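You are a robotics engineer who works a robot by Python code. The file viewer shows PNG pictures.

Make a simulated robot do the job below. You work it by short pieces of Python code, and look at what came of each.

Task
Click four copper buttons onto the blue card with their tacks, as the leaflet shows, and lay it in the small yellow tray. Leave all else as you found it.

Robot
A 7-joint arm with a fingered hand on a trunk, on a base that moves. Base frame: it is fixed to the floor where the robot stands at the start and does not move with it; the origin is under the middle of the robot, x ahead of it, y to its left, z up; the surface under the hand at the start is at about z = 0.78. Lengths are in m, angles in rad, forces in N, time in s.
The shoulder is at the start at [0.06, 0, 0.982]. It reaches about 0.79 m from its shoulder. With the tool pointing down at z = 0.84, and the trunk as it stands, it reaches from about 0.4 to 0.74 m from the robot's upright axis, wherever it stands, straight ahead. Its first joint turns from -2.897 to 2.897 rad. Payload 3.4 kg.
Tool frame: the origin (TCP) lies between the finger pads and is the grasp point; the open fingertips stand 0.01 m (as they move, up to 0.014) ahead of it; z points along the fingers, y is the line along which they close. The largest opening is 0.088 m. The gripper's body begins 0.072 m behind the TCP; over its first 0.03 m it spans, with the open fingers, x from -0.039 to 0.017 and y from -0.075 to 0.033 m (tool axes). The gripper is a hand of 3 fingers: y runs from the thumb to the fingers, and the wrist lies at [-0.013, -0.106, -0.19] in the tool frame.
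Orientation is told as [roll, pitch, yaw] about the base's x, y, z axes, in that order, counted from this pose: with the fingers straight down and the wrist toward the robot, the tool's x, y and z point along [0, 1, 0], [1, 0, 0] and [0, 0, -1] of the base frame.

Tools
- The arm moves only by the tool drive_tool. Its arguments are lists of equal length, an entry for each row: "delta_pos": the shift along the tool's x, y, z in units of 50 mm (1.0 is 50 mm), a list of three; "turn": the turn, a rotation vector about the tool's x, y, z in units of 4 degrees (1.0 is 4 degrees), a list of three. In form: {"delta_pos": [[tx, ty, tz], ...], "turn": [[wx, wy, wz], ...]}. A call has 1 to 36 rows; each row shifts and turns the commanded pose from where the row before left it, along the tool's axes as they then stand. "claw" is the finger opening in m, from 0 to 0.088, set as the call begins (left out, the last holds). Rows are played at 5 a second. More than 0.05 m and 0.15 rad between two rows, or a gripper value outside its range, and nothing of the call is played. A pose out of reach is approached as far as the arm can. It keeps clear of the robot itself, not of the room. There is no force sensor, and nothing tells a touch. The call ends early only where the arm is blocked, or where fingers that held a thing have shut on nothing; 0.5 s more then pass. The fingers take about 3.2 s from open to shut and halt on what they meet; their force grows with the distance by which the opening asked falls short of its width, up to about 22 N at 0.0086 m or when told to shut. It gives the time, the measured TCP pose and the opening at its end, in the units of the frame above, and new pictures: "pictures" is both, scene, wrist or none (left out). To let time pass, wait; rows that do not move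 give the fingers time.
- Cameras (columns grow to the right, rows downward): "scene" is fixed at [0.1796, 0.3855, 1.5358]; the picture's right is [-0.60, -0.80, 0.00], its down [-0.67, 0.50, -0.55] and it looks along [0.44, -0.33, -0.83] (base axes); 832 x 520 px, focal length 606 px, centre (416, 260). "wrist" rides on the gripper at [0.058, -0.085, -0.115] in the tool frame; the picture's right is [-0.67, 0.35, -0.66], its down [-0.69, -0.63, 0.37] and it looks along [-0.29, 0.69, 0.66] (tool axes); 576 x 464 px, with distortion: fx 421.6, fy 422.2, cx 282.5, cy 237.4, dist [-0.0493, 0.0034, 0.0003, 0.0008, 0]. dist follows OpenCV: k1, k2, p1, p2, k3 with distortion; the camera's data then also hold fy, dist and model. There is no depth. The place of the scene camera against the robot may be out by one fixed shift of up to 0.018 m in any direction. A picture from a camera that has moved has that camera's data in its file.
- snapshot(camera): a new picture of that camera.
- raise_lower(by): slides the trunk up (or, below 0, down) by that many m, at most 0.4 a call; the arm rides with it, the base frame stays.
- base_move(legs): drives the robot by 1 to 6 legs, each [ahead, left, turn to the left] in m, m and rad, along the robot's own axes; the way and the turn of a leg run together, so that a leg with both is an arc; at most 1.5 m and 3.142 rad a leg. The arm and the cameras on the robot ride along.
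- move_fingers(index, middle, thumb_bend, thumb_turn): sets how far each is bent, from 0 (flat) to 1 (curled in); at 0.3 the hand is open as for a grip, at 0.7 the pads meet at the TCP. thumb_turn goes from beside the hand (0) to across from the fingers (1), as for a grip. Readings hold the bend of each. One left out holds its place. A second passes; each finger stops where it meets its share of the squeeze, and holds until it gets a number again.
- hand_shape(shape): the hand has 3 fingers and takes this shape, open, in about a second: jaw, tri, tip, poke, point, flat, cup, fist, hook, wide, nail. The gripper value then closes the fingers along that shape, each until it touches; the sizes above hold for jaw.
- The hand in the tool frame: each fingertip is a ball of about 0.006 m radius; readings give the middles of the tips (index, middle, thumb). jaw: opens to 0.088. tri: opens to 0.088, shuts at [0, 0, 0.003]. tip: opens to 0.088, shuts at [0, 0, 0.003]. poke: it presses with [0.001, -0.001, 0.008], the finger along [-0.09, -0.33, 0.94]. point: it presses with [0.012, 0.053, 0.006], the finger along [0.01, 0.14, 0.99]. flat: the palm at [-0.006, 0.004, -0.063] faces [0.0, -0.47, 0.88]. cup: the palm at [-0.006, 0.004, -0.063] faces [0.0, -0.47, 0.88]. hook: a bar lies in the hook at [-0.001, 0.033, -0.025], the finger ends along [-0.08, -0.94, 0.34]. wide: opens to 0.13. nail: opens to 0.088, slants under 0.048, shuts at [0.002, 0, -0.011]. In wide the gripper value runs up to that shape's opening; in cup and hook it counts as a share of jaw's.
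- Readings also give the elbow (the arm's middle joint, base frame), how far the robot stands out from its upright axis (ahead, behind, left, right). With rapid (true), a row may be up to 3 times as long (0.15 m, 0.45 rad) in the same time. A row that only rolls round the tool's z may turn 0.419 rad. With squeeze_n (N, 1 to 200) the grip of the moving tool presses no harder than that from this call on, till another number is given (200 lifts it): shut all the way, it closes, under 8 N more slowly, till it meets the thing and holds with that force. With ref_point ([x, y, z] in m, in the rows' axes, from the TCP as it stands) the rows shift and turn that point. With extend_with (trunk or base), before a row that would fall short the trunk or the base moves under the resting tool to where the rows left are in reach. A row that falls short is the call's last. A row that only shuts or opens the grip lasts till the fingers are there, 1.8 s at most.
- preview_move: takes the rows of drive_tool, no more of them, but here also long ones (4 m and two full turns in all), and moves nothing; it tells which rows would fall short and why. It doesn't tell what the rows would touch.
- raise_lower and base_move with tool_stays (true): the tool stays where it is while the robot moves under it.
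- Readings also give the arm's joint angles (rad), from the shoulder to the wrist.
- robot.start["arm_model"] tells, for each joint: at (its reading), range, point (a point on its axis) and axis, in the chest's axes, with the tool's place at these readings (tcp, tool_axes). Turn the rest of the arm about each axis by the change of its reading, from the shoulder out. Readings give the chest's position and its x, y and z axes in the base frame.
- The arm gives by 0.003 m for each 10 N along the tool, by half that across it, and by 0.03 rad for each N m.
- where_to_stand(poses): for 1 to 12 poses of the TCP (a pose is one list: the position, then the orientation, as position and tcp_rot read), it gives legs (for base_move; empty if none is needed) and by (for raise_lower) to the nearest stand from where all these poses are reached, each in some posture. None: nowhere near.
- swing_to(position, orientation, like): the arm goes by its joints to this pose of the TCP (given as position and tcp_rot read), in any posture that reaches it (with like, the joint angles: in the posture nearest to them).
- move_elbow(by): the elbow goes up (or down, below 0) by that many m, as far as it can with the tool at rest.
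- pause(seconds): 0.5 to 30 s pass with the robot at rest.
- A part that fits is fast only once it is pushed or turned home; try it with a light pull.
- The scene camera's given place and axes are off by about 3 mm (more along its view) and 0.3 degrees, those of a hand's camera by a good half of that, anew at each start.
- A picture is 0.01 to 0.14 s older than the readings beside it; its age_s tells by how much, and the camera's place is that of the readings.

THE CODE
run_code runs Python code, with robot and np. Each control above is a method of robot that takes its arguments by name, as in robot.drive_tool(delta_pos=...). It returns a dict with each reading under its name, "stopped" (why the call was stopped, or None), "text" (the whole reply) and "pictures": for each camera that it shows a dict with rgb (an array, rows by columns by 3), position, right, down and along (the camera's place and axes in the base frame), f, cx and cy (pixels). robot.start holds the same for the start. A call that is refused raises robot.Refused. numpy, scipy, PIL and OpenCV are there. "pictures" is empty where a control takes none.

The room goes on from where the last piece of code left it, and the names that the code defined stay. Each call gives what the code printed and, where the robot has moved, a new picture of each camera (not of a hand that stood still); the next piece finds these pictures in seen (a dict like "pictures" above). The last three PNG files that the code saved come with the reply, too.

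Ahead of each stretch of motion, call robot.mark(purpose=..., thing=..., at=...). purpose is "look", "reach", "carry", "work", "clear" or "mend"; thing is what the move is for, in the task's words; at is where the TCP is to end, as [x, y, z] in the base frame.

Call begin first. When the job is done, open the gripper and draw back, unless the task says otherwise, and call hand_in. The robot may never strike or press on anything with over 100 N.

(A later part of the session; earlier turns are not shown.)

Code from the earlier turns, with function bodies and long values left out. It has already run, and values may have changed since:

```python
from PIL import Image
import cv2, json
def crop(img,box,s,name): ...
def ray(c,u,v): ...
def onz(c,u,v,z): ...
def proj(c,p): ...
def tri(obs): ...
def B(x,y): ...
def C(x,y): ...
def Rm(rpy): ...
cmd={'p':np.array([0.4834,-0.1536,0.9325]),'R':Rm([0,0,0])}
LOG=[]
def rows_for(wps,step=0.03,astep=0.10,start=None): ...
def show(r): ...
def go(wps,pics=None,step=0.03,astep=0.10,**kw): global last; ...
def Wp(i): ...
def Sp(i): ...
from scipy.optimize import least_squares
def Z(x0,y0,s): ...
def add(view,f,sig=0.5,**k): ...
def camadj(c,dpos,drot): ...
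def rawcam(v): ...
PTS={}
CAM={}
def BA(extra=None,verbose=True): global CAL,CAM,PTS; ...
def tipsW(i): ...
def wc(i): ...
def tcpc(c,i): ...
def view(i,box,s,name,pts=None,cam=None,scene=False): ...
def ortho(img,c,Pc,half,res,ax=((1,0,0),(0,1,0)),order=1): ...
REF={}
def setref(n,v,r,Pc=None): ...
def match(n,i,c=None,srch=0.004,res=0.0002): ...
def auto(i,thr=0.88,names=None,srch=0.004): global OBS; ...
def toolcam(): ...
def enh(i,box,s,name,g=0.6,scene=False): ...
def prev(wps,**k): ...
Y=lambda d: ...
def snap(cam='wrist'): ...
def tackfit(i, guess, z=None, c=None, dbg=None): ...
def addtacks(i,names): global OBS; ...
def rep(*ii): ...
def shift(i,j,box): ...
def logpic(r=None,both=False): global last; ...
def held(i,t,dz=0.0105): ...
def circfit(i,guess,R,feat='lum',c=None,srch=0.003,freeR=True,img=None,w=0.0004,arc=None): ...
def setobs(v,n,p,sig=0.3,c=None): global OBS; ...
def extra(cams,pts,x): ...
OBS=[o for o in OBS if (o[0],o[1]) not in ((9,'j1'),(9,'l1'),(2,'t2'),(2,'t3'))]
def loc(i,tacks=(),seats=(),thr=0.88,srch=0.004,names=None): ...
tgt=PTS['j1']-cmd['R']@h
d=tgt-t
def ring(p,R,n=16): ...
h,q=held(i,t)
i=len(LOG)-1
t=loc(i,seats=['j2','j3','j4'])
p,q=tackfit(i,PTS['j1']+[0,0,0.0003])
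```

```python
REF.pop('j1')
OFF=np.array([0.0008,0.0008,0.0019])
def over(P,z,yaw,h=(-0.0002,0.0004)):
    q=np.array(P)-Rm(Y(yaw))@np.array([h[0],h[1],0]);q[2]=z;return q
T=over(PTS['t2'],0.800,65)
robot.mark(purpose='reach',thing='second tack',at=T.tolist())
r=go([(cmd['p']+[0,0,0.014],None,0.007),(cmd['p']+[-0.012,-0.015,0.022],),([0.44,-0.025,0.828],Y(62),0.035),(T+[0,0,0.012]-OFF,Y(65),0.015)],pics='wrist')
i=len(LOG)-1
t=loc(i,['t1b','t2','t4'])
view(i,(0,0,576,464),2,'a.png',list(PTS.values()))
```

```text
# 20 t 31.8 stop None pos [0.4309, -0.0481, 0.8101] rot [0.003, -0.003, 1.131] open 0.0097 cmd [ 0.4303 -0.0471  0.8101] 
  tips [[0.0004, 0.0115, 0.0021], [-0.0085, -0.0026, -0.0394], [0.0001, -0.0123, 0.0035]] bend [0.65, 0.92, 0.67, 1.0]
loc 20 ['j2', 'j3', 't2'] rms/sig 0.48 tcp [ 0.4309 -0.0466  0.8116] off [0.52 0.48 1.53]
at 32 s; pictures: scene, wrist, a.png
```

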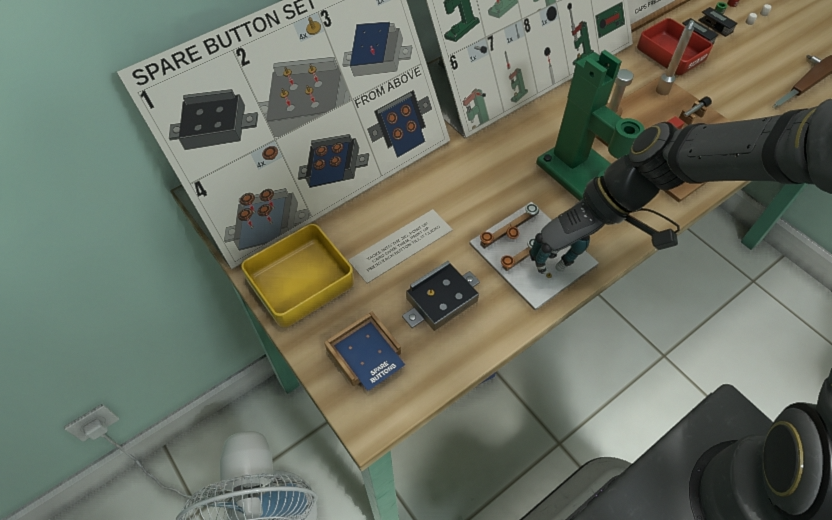

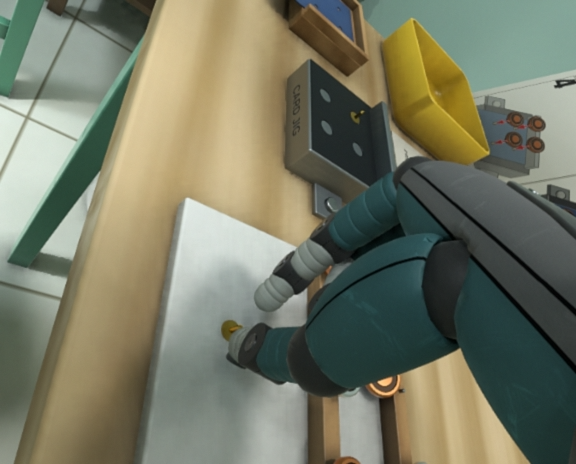

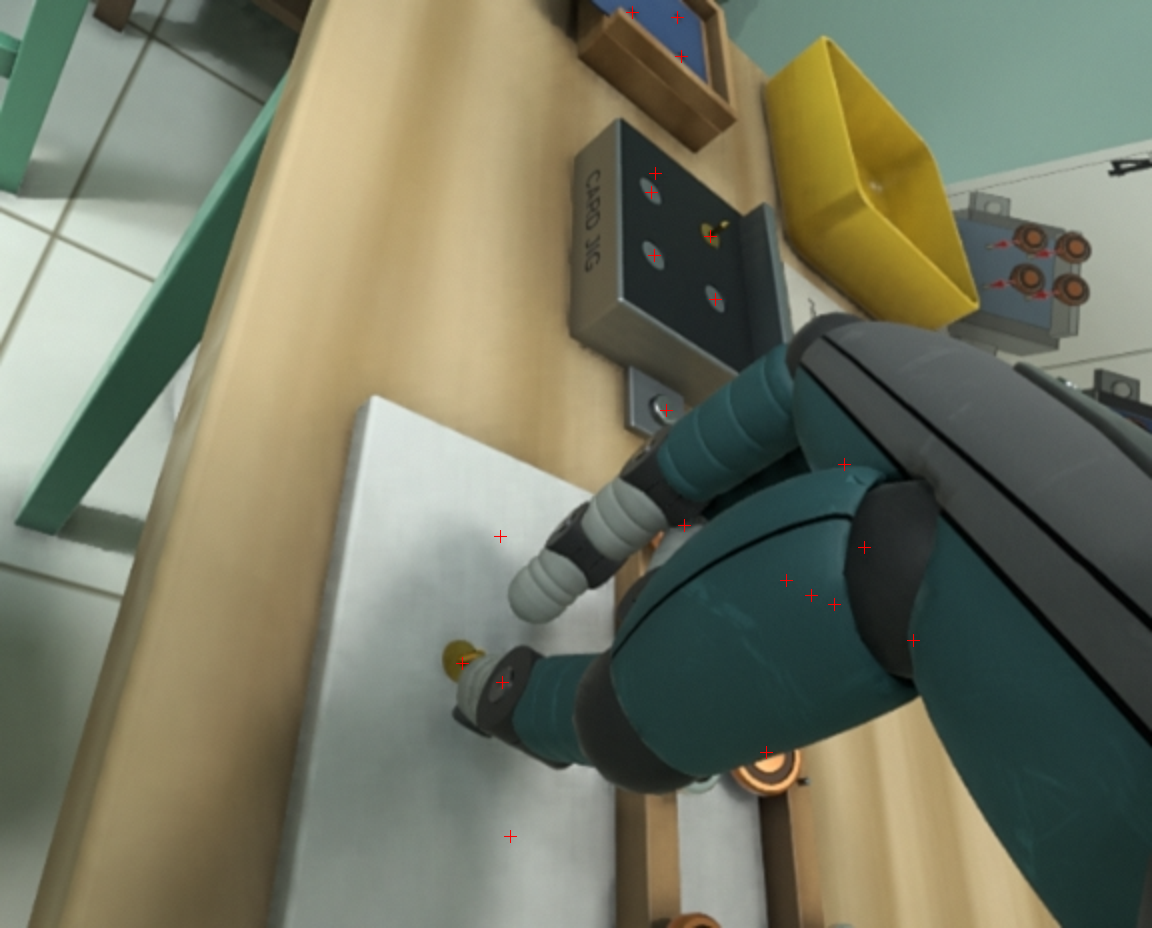

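```python
t=loc(i,['t2'],seats=['j2','j3','j4'])
d=T-t;print(d)
r=go([(cmd['p']+[d[0],d[1],d[2]*0.6],None,0.004),(cmd['p']+d+[0,0,-0.0002],None,0.0025)],pics='wrist')
i=len(LOG)-1
t=loc(i,['t2'],seats=['j2','j3','j4'])
p,q=tackfit(i,PTS['t2']);print(q,'in tool',cmd['R'].T@(p-t)*1000,'px',proj(CAM[i],p),'ref',proj(CAM[13],PTS['t3']))
view(i,(200,270,310,370),10,'b.png',[p,p+[0,0,0.006]])
```

```text
loc 20 ['t2', 'j2', 'j3', 'j4'] rms/sig 0.89 tcp [ 0.4309 -0.0466  0.8116] off [0.53 0.54 1.45]
[ 0.0003  0.0003 -0.0116]
# 21 t 32.9 stop None pos [0.4315, -0.0468, 0.7993] rot [0.003, -0.001, 1.131] open 0.0097 cmd [ 0.4306 -0.0469  0.7983] 
  tips [[0.0004, 0.0115, 0.0021], [-0.0085, -0.0026, -0.0394], [0.0001, -0.0123, 0.0035]] bend [0.65, 0.92, 0.67, 1.0]
loc 21 ['t2', 'j2', 'j3', 'j4'] rms/sig 0.66 tcp [ 0.4309 -0.0462  0.7991] off [0.24 0.7  0.76]
0.20549145340919495 in tool [-0.59    0.3697  9.4895] px [248.1971 324.2968] ref [248.6255 323.1043]
at 33 s; pictures: scene, wrist, b.png
```

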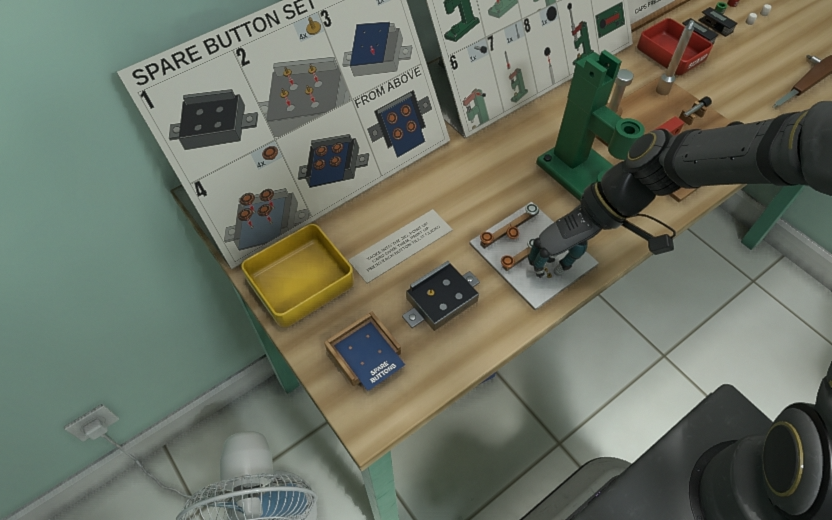

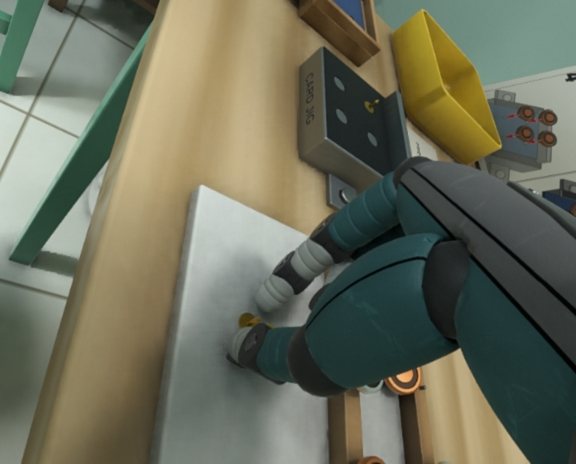

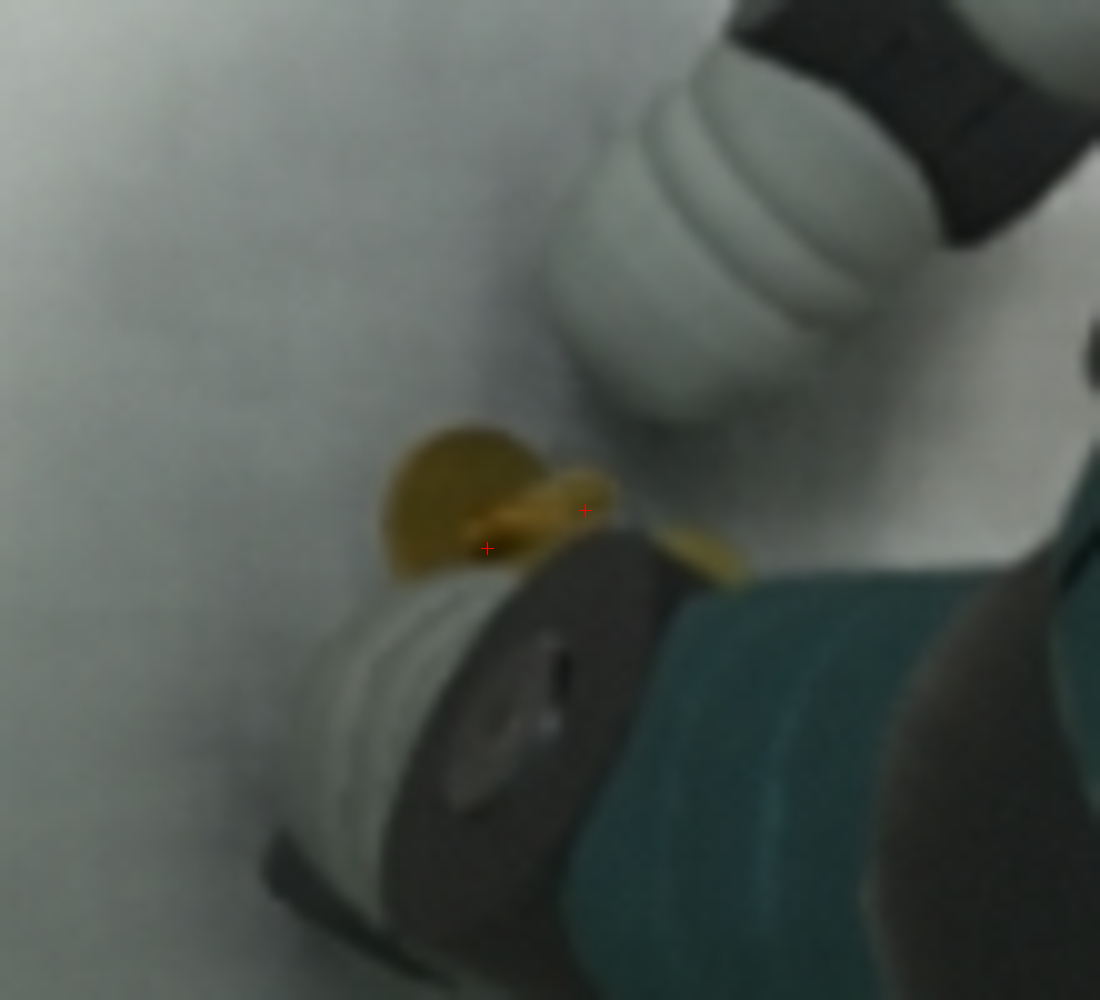

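```python
print('thumb',shift(20,21,(240,332,275,360)),'index',shift(20,21,(272,268,295,292)))
r=go([(cmd['p'],)],claw=0.002,pics='wrist')
i0=len(LOG)-1
view(i0,(200,270,310,370),8,'a.png',cam=CAM[21])
r=robot.move_fingers(thumb_bend=0.708)
i=logpic(r,True)
print('thumb',shift(14,i,(245,322,280,350)),'index',shift(14,i,(270,272,293,298)))
view(i,(200,270,310,370),8,'b.png',cam=CAM[21])
enh(i,(520,240,580,300),14,'c.png',scene=True)
```

```text
thumb (array([0.1056, 0.0265]), 0.994) index (array([-0.0672, -0.0551]), 0.998)
# 22 t 34.1 stop None pos [0.4314, -0.0468, 0.7993] rot [0.003, -0.002, 1.127] open 0.0036 cmd [ 0.4306 -0.0469  0.7983] 
  tips [[0.0008, 0.0067, 0.0027], [-0.007, -0.0033, -0.0408], [-0.0002, -0.0057, 0.0018]] bend [0.69, 0.93, 0.68, 1.0]
# 23 t 35.5 stop None pos [0.4314, -0.0468, 0.7994] rot [0.003, -0.002, 1.127] open 0.0 cmd [ 0.4306 -0.0469  0.7983] 
  tips [[0.0008, 0.0067, 0.0027], [-0.007, -0.003, -0.0428], [-0.0002, -0.006, 0.0039]] bend [0.7, 0.95, 0.7, 1.0]
thumb (array([ 1.725 , -3.1282]), 0.945) index (array([ 0.8568, -1.0842]), 0.99)
at 35 s; pictures: scene, wrist, a.png, b.png, c.png
```

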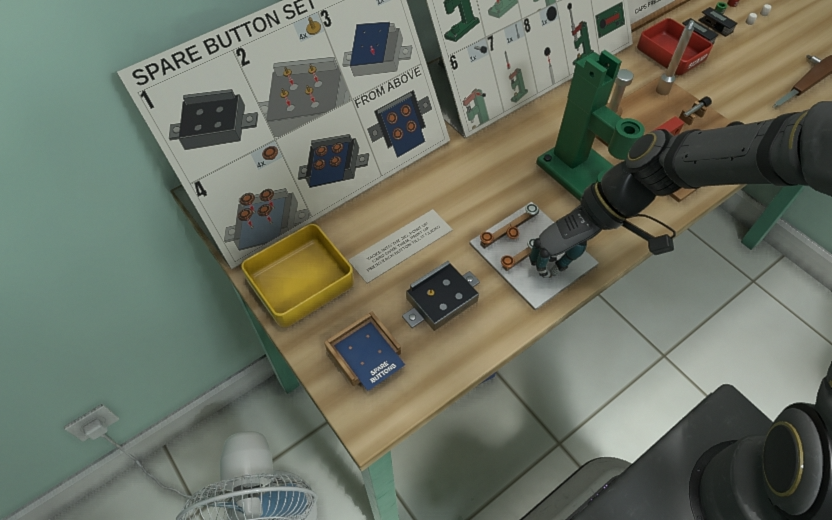

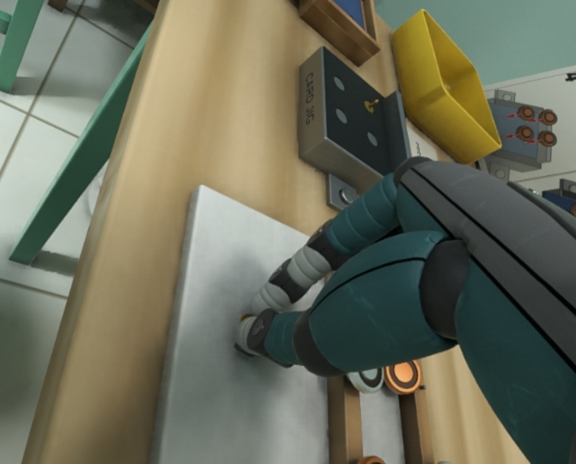

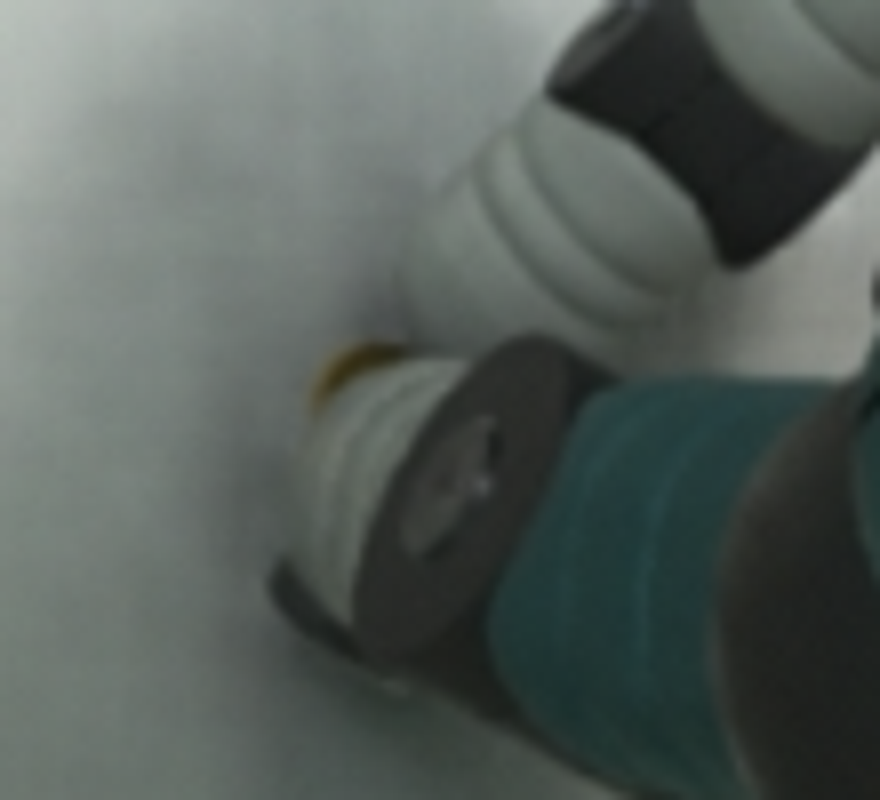

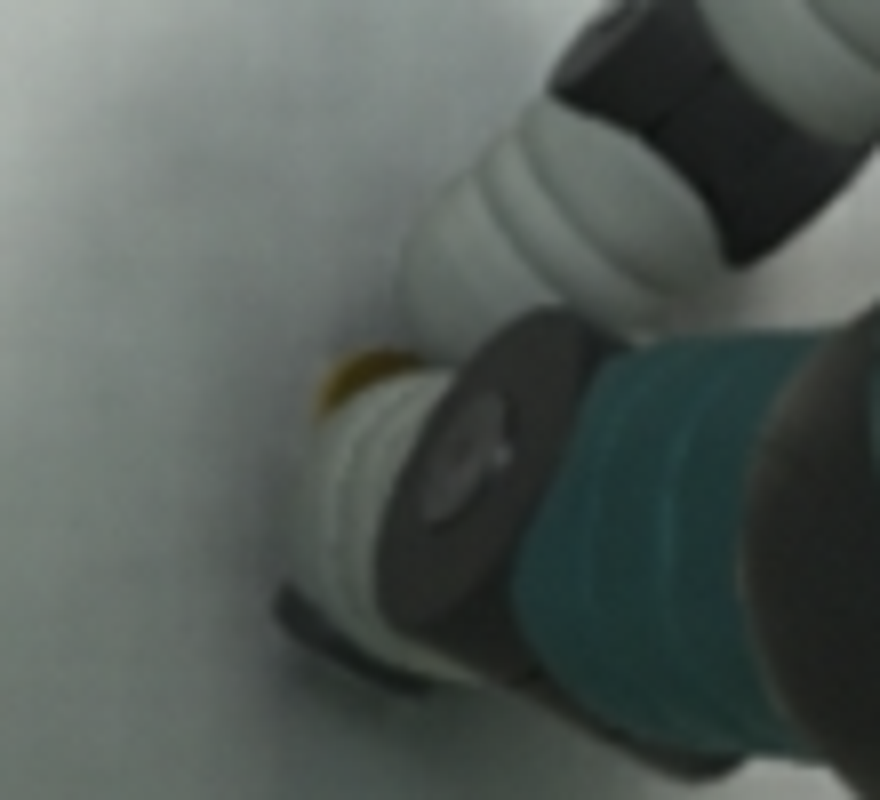

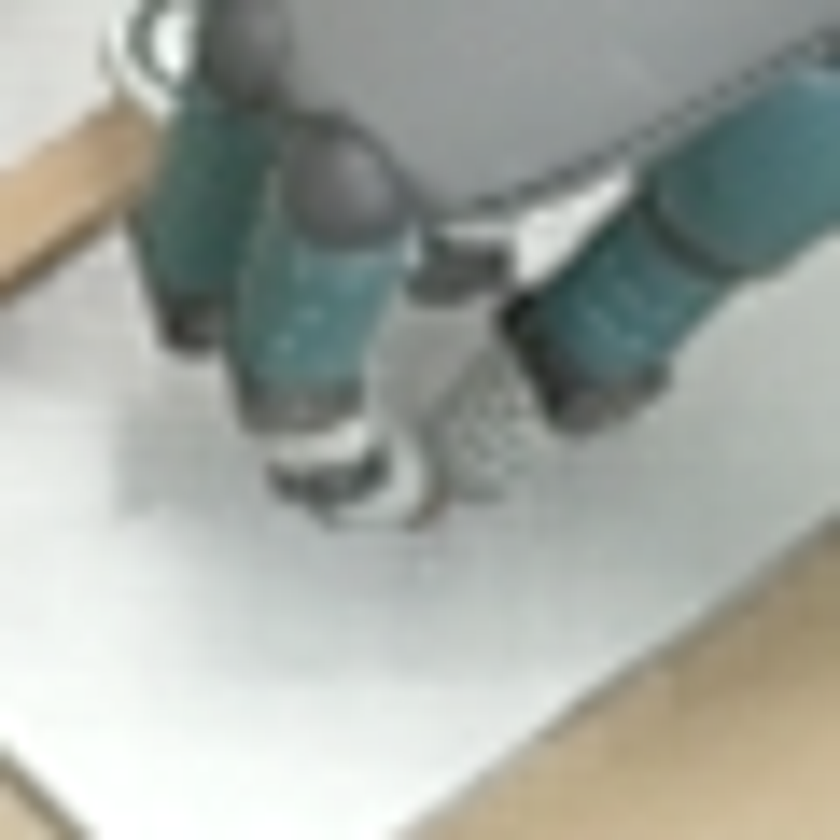

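```python
robot.mark(purpose='carry',thing='second tack',at=[0.5053,0.0859,0.815])
r=go([(cmd['p']+[0,0,0.006],)],step=0.003,pics='wrist')
i=len(LOG)-1
t=loc(i,seats=['j2','j3','j4']);print(held(i,t))
view(i,(200,270,310,370),8,'b.png',[PTS['t2'],PTS['t1b']])
```

```text
# 24 t 36.4 stop None pos [0.4309, -0.0477, 0.8049] rot [0.003, -0.002, 1.127] open 0.0 cmd [ 0.4306 -0.0469  0.8043] 
  tips [[0.002, 0.0066, 0.0029], [-0.007, -0.003, -0.0428], [-0.0002, -0.0081, 0.0034]] bend [0.7, 0.95, 0.7, 1.0]
loc 24 ['j2', 'j3', 'j4'] rms/sig 0.59 tcp [ 0.4316 -0.0466  0.8058] off [1.02 0.26 1.46]
(array([ 0.0014, -0.0039,  0.0105]), np.float64(0.17158180475234985))
at 36 s; pictures: scene, wrist, b.png
```

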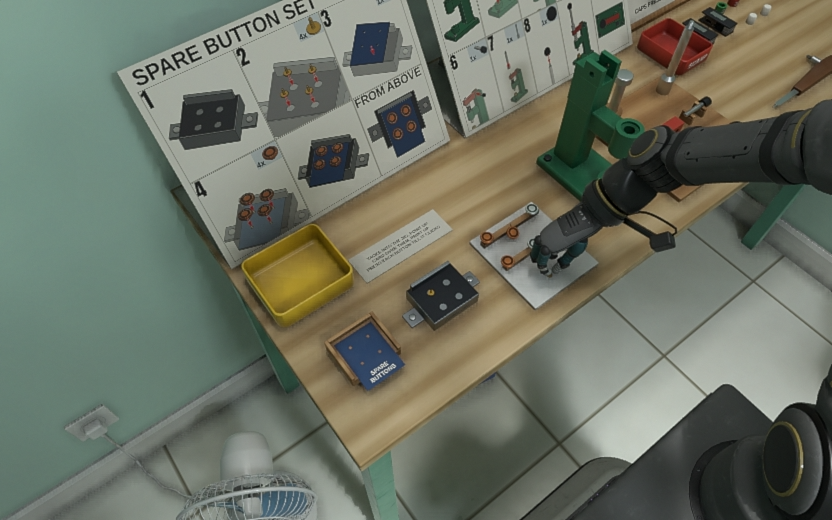

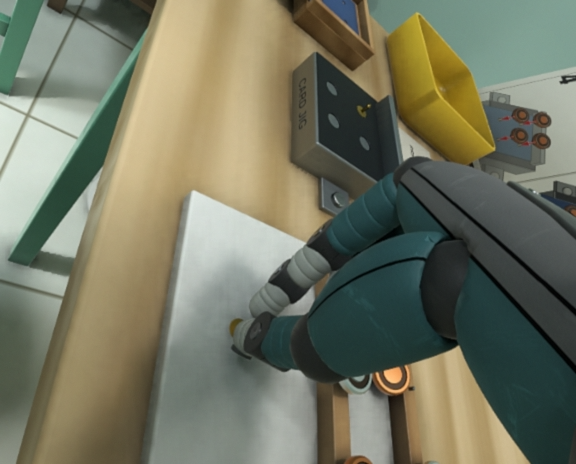

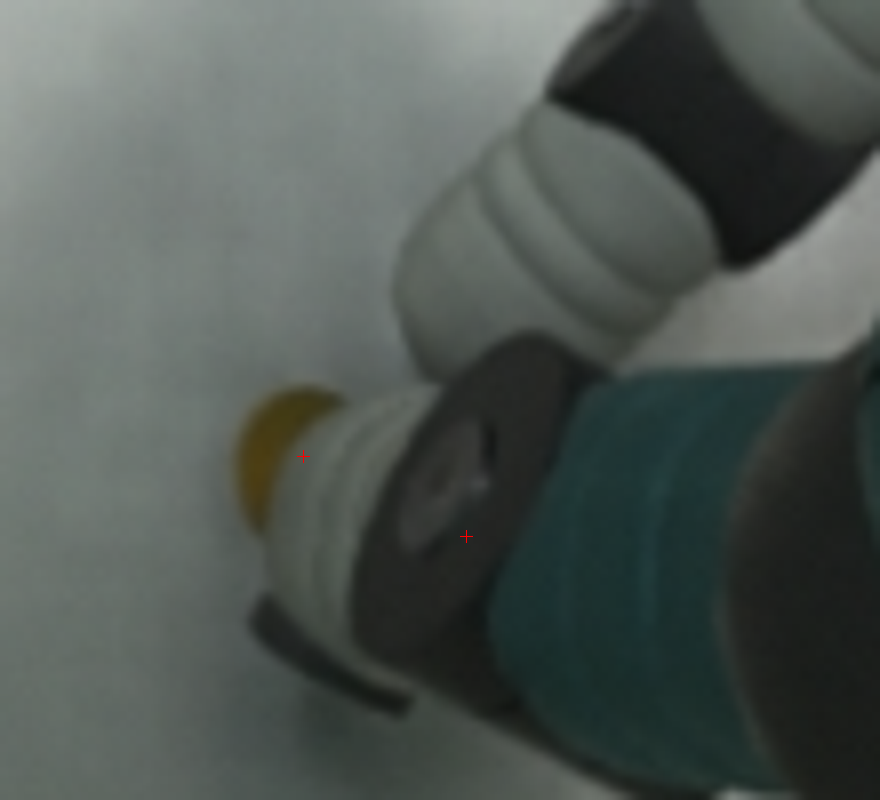

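```python
robot.mark(purpose='mend',thing='second tack',at=T.tolist())
p,q=tackfit(i,PTS['t2']);print(p,q)
T=over(p,0.8002,65);d=T-t;print(d)
r=go([(cmd['p']+d,None,0.002)],claw=0.006,pics='wrist')
i=len(LOG)-1
t=loc(i,seats=['j2','j3','j4'])
p,q=tackfit(i,PTS['t2']);print(q,'in tool',cmd['R'].T@(p-t)*1000,'px',proj(CAM[i],p),'ref',proj(CAM[13],PTS['t3']))
view(i,(200,270,310,370),8,'b.png',[p,p+[0,0,0.006]])
```

```text
[ 0.4324 -0.0471  0.7896] 0.17103587090969086
[ 0.0004 -0.0008 -0.0056]
# 25 t 37.4 stop None pos [0.4309, -0.0479, 0.7984] rot [0.001, -0.002, 1.131] open 0.0037 cmd [ 0.431  -0.0477  0.7987] 
  tips [[0.0017, 0.0092, 0.0032], [-0.0072, -0.0032, -0.0398], [0.0001, -0.0087, 0.0022]] bend [0.66, 0.93, 0.69, 1.0]
loc 25 ['j2', 'j3', 'j4'] rms/sig 0.63 tcp [ 0.4314 -0.048   0.8003] off [ 0.41 -0.35  1.56]
0.1777876764535904 in tool [-0.6518  0.7818 10.6856] px [248.5238 324.279 ] ref [248.6255 323.1043]
at 37 s; pictures: scene, wrist, b.png
```

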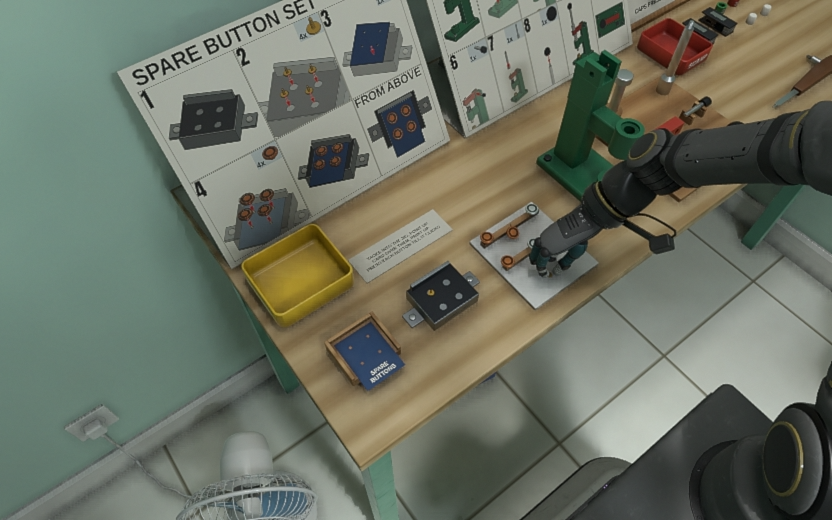

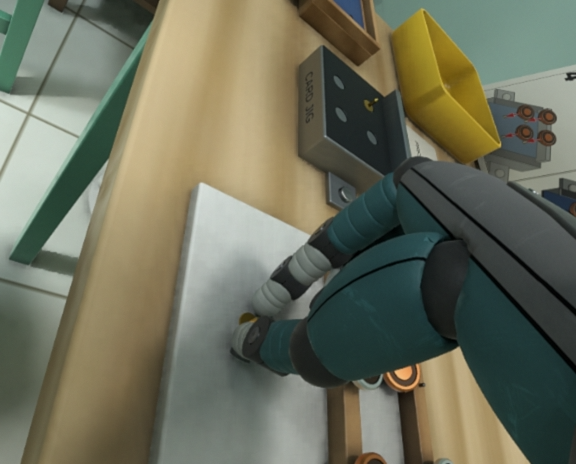

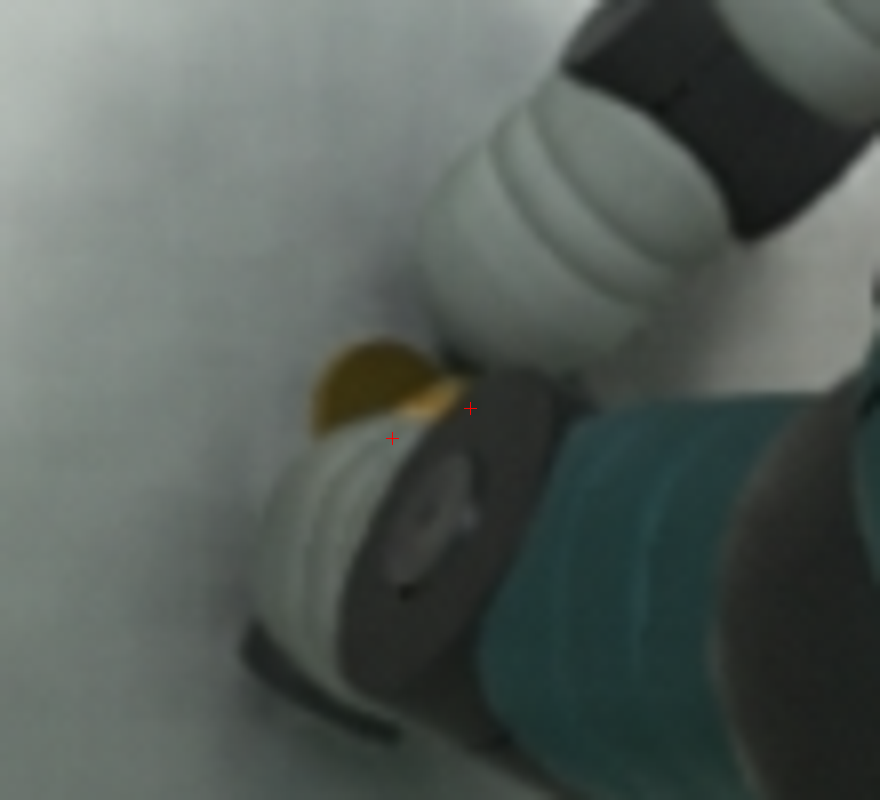

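```python
r=go([(cmd['p'],)],claw=0.002,pics='wrist')
i0=len(LOG)-1
r=robot.move_fingers(thumb_bend=0.713)
i=logpic(r)
def strip(ii,name,box=(225,285,295,360),s=7,g=0.7):
    out=[]
    for k in ii:
        img=Wp(k)['rgb'].astype(float)[box[1]:box[3],box[0]:box[2]];img=(255*np.clip(img/np.percentile(img,99),0,1)**g).astype(np.uint8)
        im=cv2.resize(img,None,fx=s,fy=s,interpolation=cv2.INTER_CUBIC);cv2.putText(im,str(k),(5,25),0,0.8,(255,0,0),2)
        for u in range(0,im.shape[1],10*s):
            for v in range(0,im.shape[0],10*s): cv2.circle(im,(u,v),1,(255,0,0),-1)
        out.append(im)
    while len(out)%3 and len(out)>3: out.append(0*out[0])
    Image.fromarray(np.vstack([np.hstack(out[k:k+3]) for k in range(0,len(out),3)])).save(name)
strip([13,14,15,22,23,24,9,i0,i],'a.png',s=6)
```

```text
# 26 t 38.0 stop None pos [0.4309, -0.0478, 0.7983] rot [0.0, -0.001, 1.128] open 0.0017 cmd [ 0.431  -0.0477  0.7987] 
  tips [[0.0011, 0.007, 0.0041], [-0.0072, -0.0032, -0.0398], [0.0006, -0.0082, 0.0037]] bend [0.68, 0.93, 0.69, 1.0]
# 27 t 39.0 stop None pos [0.4309, -0.0478, 0.7984] rot [0.0, -0.001, 1.128] open 0.0 cmd [ 0.431  -0.0477  0.7987] 
  tips [[0.0011, 0.007, 0.0041], [-0.0072, -0.0032, -0.0398], [0.0, -0.006, 0.0023]] bend [0.67, 0.93, 0.71, 1.0]
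at 39 s; pictures: scene, wrist, a.png
```

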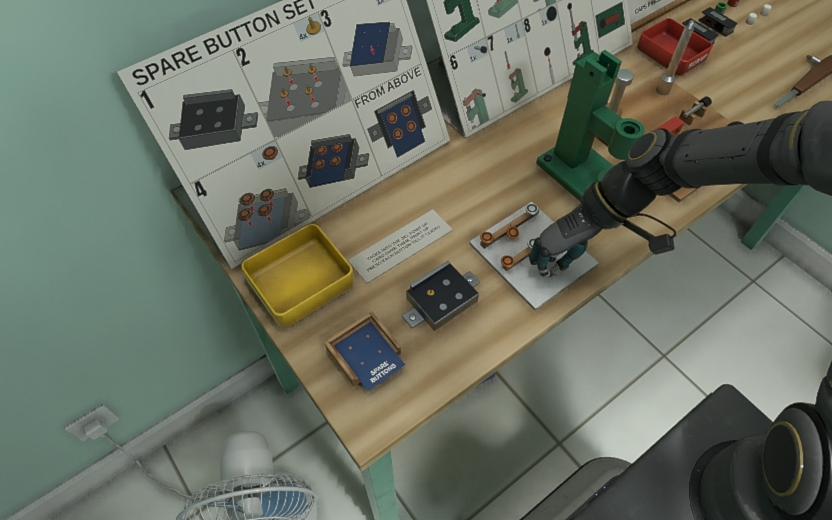

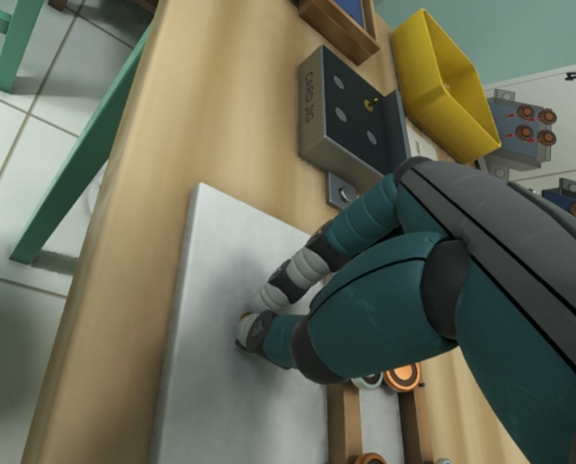

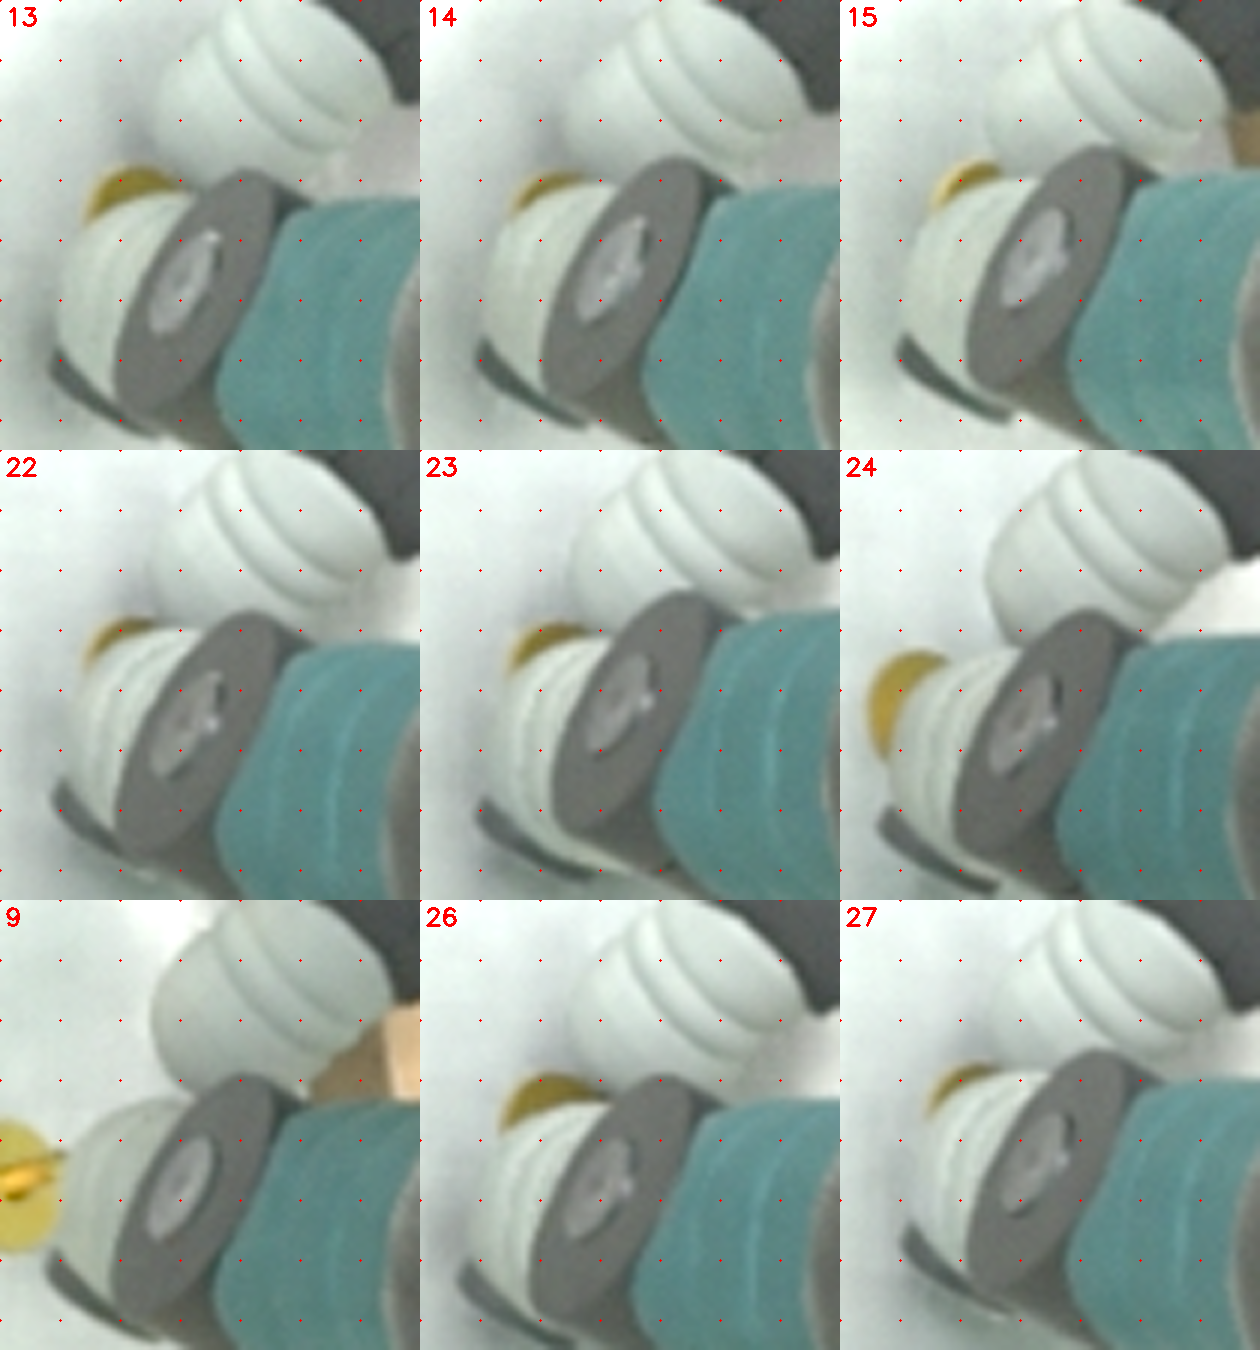

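```python
robot.mark(purpose='carry',thing='second tack',at=[0.5053,0.0859,0.815])
r=go([(cmd['p']+[0,0,0.006],)],step=0.003,pics='wrist')
i=len(LOG)-1
t=loc(i,seats=['j2','j3','j4']);print(held(i,t))
strip([15,27,i],'a.png',s=6)
```

```text
# 28 t 40.0 stop None pos [0.4322, -0.0495, 0.8069] rot [-0.001, -0.001, 1.128] open 0.0 cmd [ 0.431  -0.0477  0.8047] 
  tips [[0.0011, 0.007, 0.0041], [-0.0072, -0.0032, -0.0398], [0.0, -0.006, 0.0023]] bend [0.67, 0.93, 0.71, 1.0]
loc 28 ['j2', 'j3', 'j4'] rms/sig 0.68 tcp [ 0.432  -0.0477  0.8059] off [0.96 0.   1.14]
(array([-0.0003,  0.0013,  0.0105]), np.float64(0.1153281107544899))
at 40 s; pictures: scene, wrist, a.png
```

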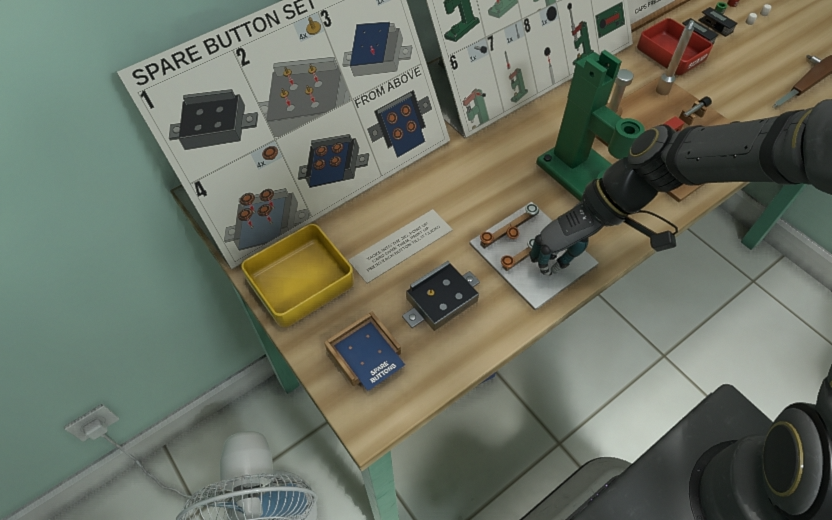

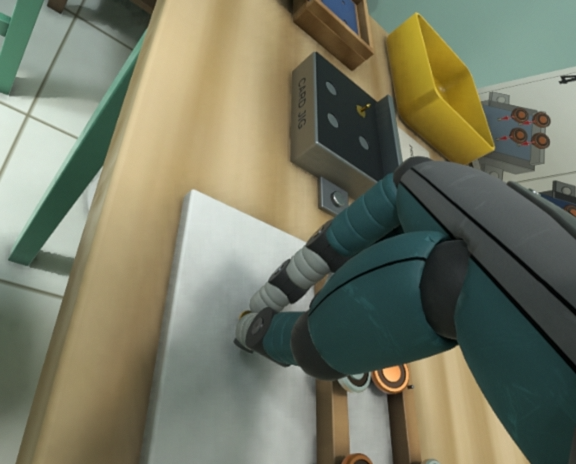

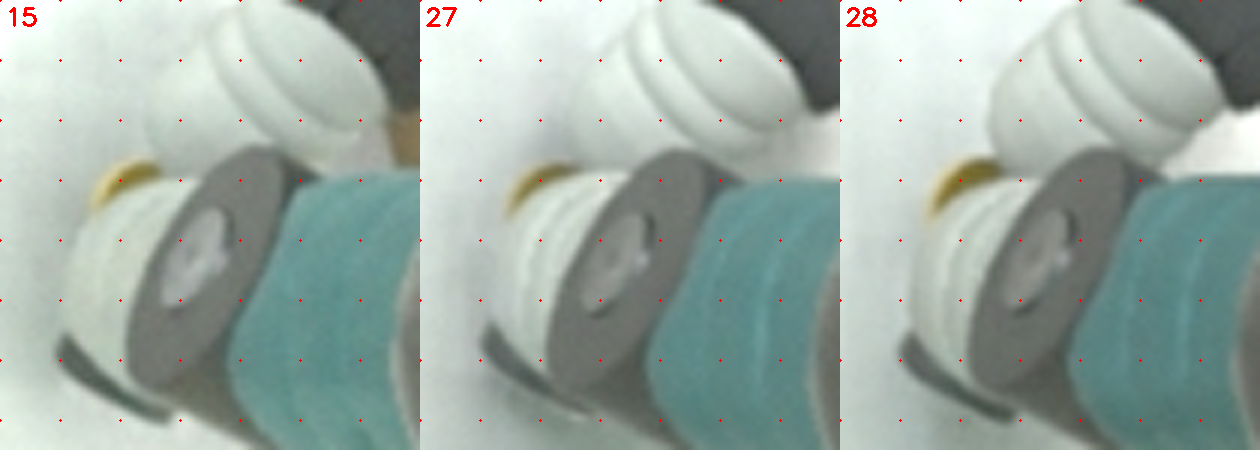

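```python
OFFJ=np.array([0.0014,0.0,0.0018])
J=PTS['j2'];T=over(J,0.8153,45,(-0.0004,0.0018))
r=go([(cmd['p']+[0,0,0.008],None,0.008),(cmd['p']+[0.002,0.012,0.022],Y(61),0.02),([0.45,0.015,0.83],Y(52),0.03),([0.492,0.07,0.828],Y(45),0.03),(T+[0,0,0.004]-OFFJ,None,0.012)],pics='wrist')
i=len(LOG)-1
t=loc(i,seats=['j3','j4'],srch=0.005);print(held(i,t),T-t)
strip([16,28,i],'a.png',s=6)
```

```text
# 29 t 42.6 stop None pos [0.5024, 0.0852, 0.817] rot [-0.001, -0.001, 0.781] open 0.0 cmd [0.5024 0.0849 0.8175] 
  tips [[0.0011, 0.007, 0.0041], [-0.0072, -0.0032, -0.0398], [-0.0007, -0.0056, 0.0027]] bend [0.67, 0.93, 0.7, 1.0]
loc 29 ['scr', 'l1', 'h3', 'scr2', 'j3', 'j4'] rms/sig 1.15 tcp [0.5023 0.0848 0.818 ] off [-0.01 -0.11  0.54]
(array([0.0007, 0.0019, 0.0105]), np.float64(0.11600632220506668)) [ 0.0014  0.0001 -0.0027]
at 43 s; pictures: scene, wrist, a.png
```

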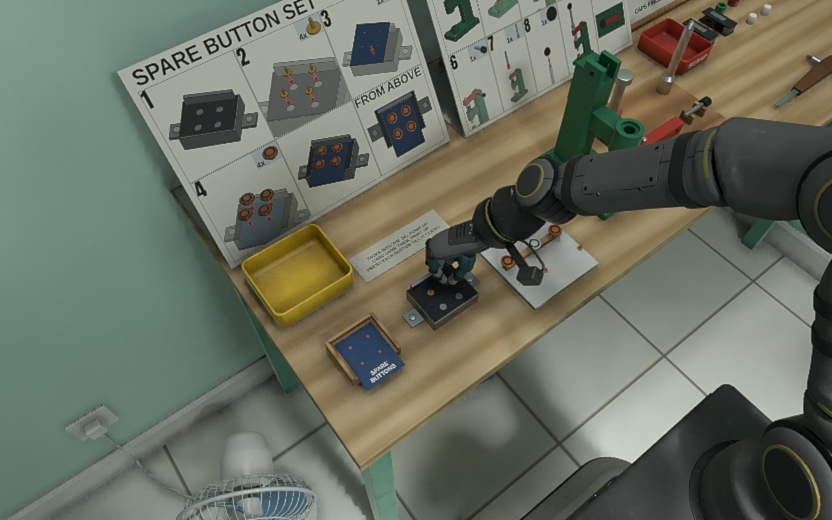

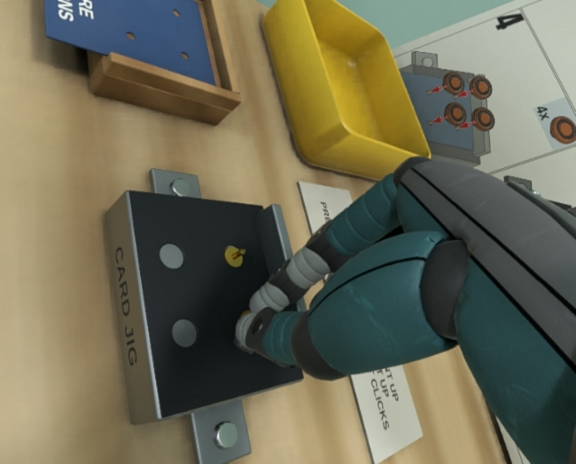

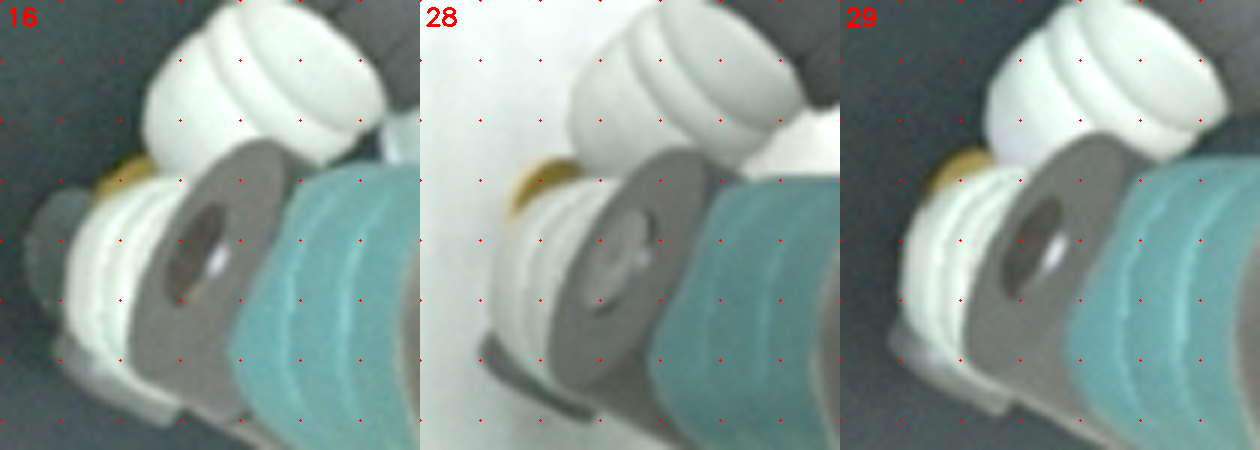

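```python
t=loc(i,seats=['j3','j4'],names=['h1','h2','h3','h4','scr2'])
PTS['p1'],q=tackfit(i,PTS['j1']+[0,0,0.0003]);print('tack in j1',(PTS['p1']-PTS['j1'])*1000,q)
def place(J,h,seats,tacks,z=0.8153,st=0.0015):
    global i,t
    T=over(J,z,45,h);d=T-t;print('move',d*1000)
    go([(cmd['p']+[d[0],d[1],d[2]/3],),(cmd['p']+d,None,st)] if d[2]<-0.001 else [(cmd['p']+d,)],pics='wrist')
    i=len(LOG)-1
    t=loc(i,tacks,seats=seats,names=['h1','h2','h3','h4','scr2']);hh,q=held(i,t)
    print('held',hh*1000,q,'seat in tool',cmd['R'].T@(J-t)*1000)
place(J,(0.0005,0.002),['j3','j4'],['p1'])
strip([18,29,i],'a.png',box=(225,295,270,345),s=10)
```

```text
loc 29 ['h3', 'scr2', 'j3', 'j4'] rms/sig 1.14 tcp [0.5023 0.0848 0.8182] off [-0.06 -0.09  0.66]
tack in j1 [-0.6565 -0.4841  0.3   ] 0.34057727456092834
move [ 1.9586 -0.6857 -2.8557]
# 30 t 43.7 stop None pos [0.5049, 0.0837, 0.8148] rot [-0.001, -0.001, 0.781] open 0.0 cmd [0.5043 0.0842 0.8146] 
  tips [[0.0011, 0.007, 0.0041], [-0.0072, -0.0032, -0.0398], [0.0001, -0.0061, 0.0015]] bend [0.67, 0.93, 0.69, 1.0]
loc 30 ['h3', 'scr2', 'p1', 'j3', 'j4'] rms/sig 0.96 tcp [0.5051 0.0837 0.816 ] off [ 0.83 -0.52  1.34]
held [ 0.1262  1.0542 10.5   ] 0.05597860366106033 seat in tool [ 1.4323  1.6683 12.0356]
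at 44 s; pictures: scene, wrist, a.png
```

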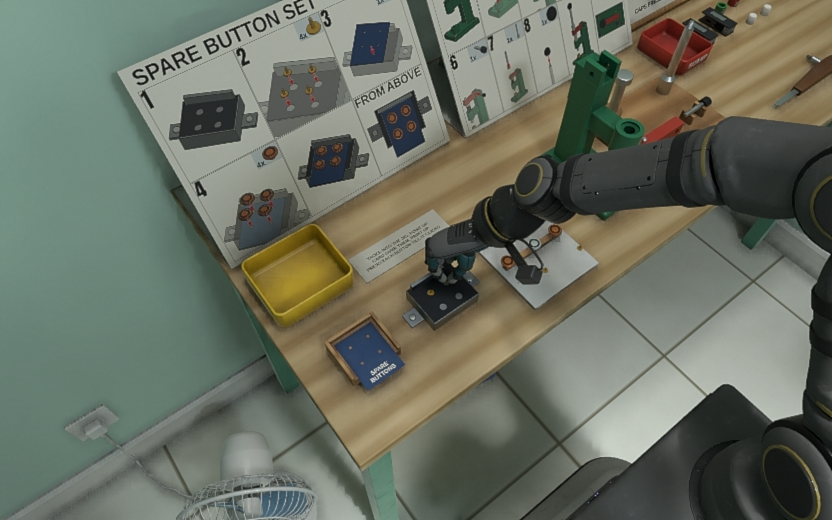

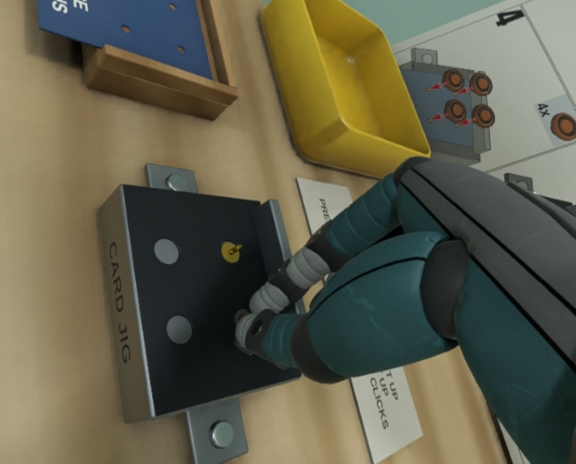

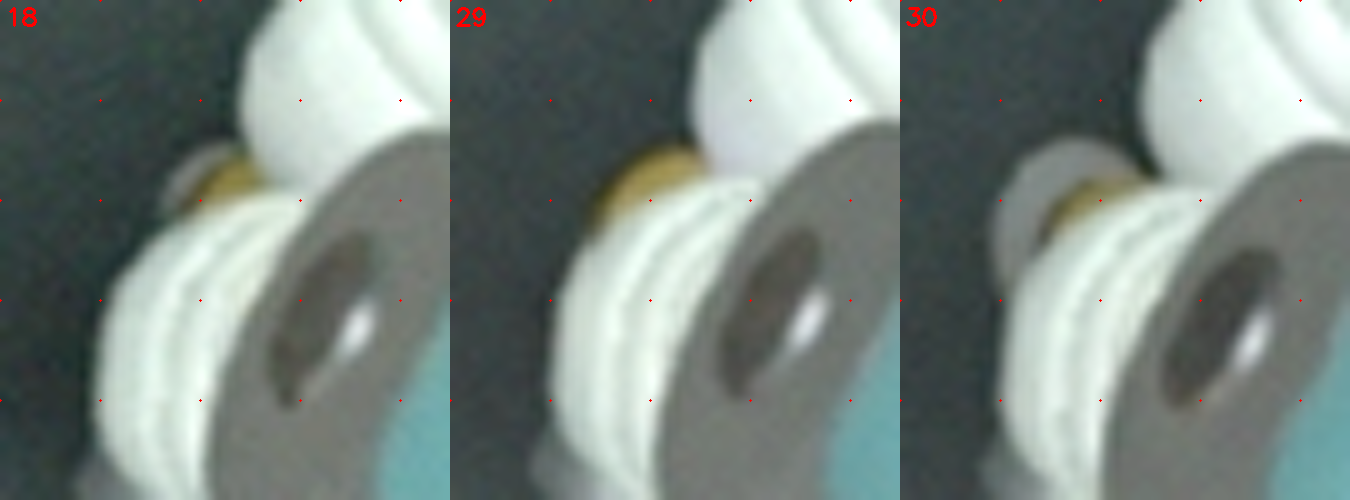

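```python
place(J,(0.0002,0.001),['j3','j4'],['p1'],z=0.8159)
strip([18,30,i],'a.png',box=(225,295,270,345),s=10)
```

```text
move [-0.3988  1.3439 -0.0839]
# 31 t 44.0 stop None pos [0.5048, 0.0837, 0.8148] rot [-0.001, -0.001, 0.781] open 0.0 cmd [0.5039 0.0856 0.8146] 
  tips [[0.0011, 0.007, 0.0041], [-0.0072, -0.0032, -0.0398], [0.0001, -0.0061, 0.0015]] bend [0.67, 0.93, 0.71, 1.0]
loc 31 ['h3', 'scr2', 'p1', 'j3', 'j4'] rms/sig 0.94 tcp [0.5051 0.0838 0.8159] off [ 1.18 -1.8   1.36]
held [ 2.5576  1.207  10.5   ] 0.03099360689520836 seat in tool [ 1.3587  1.658  11.9678]
at 44 s; pictures: scene, wrist, a.png
```

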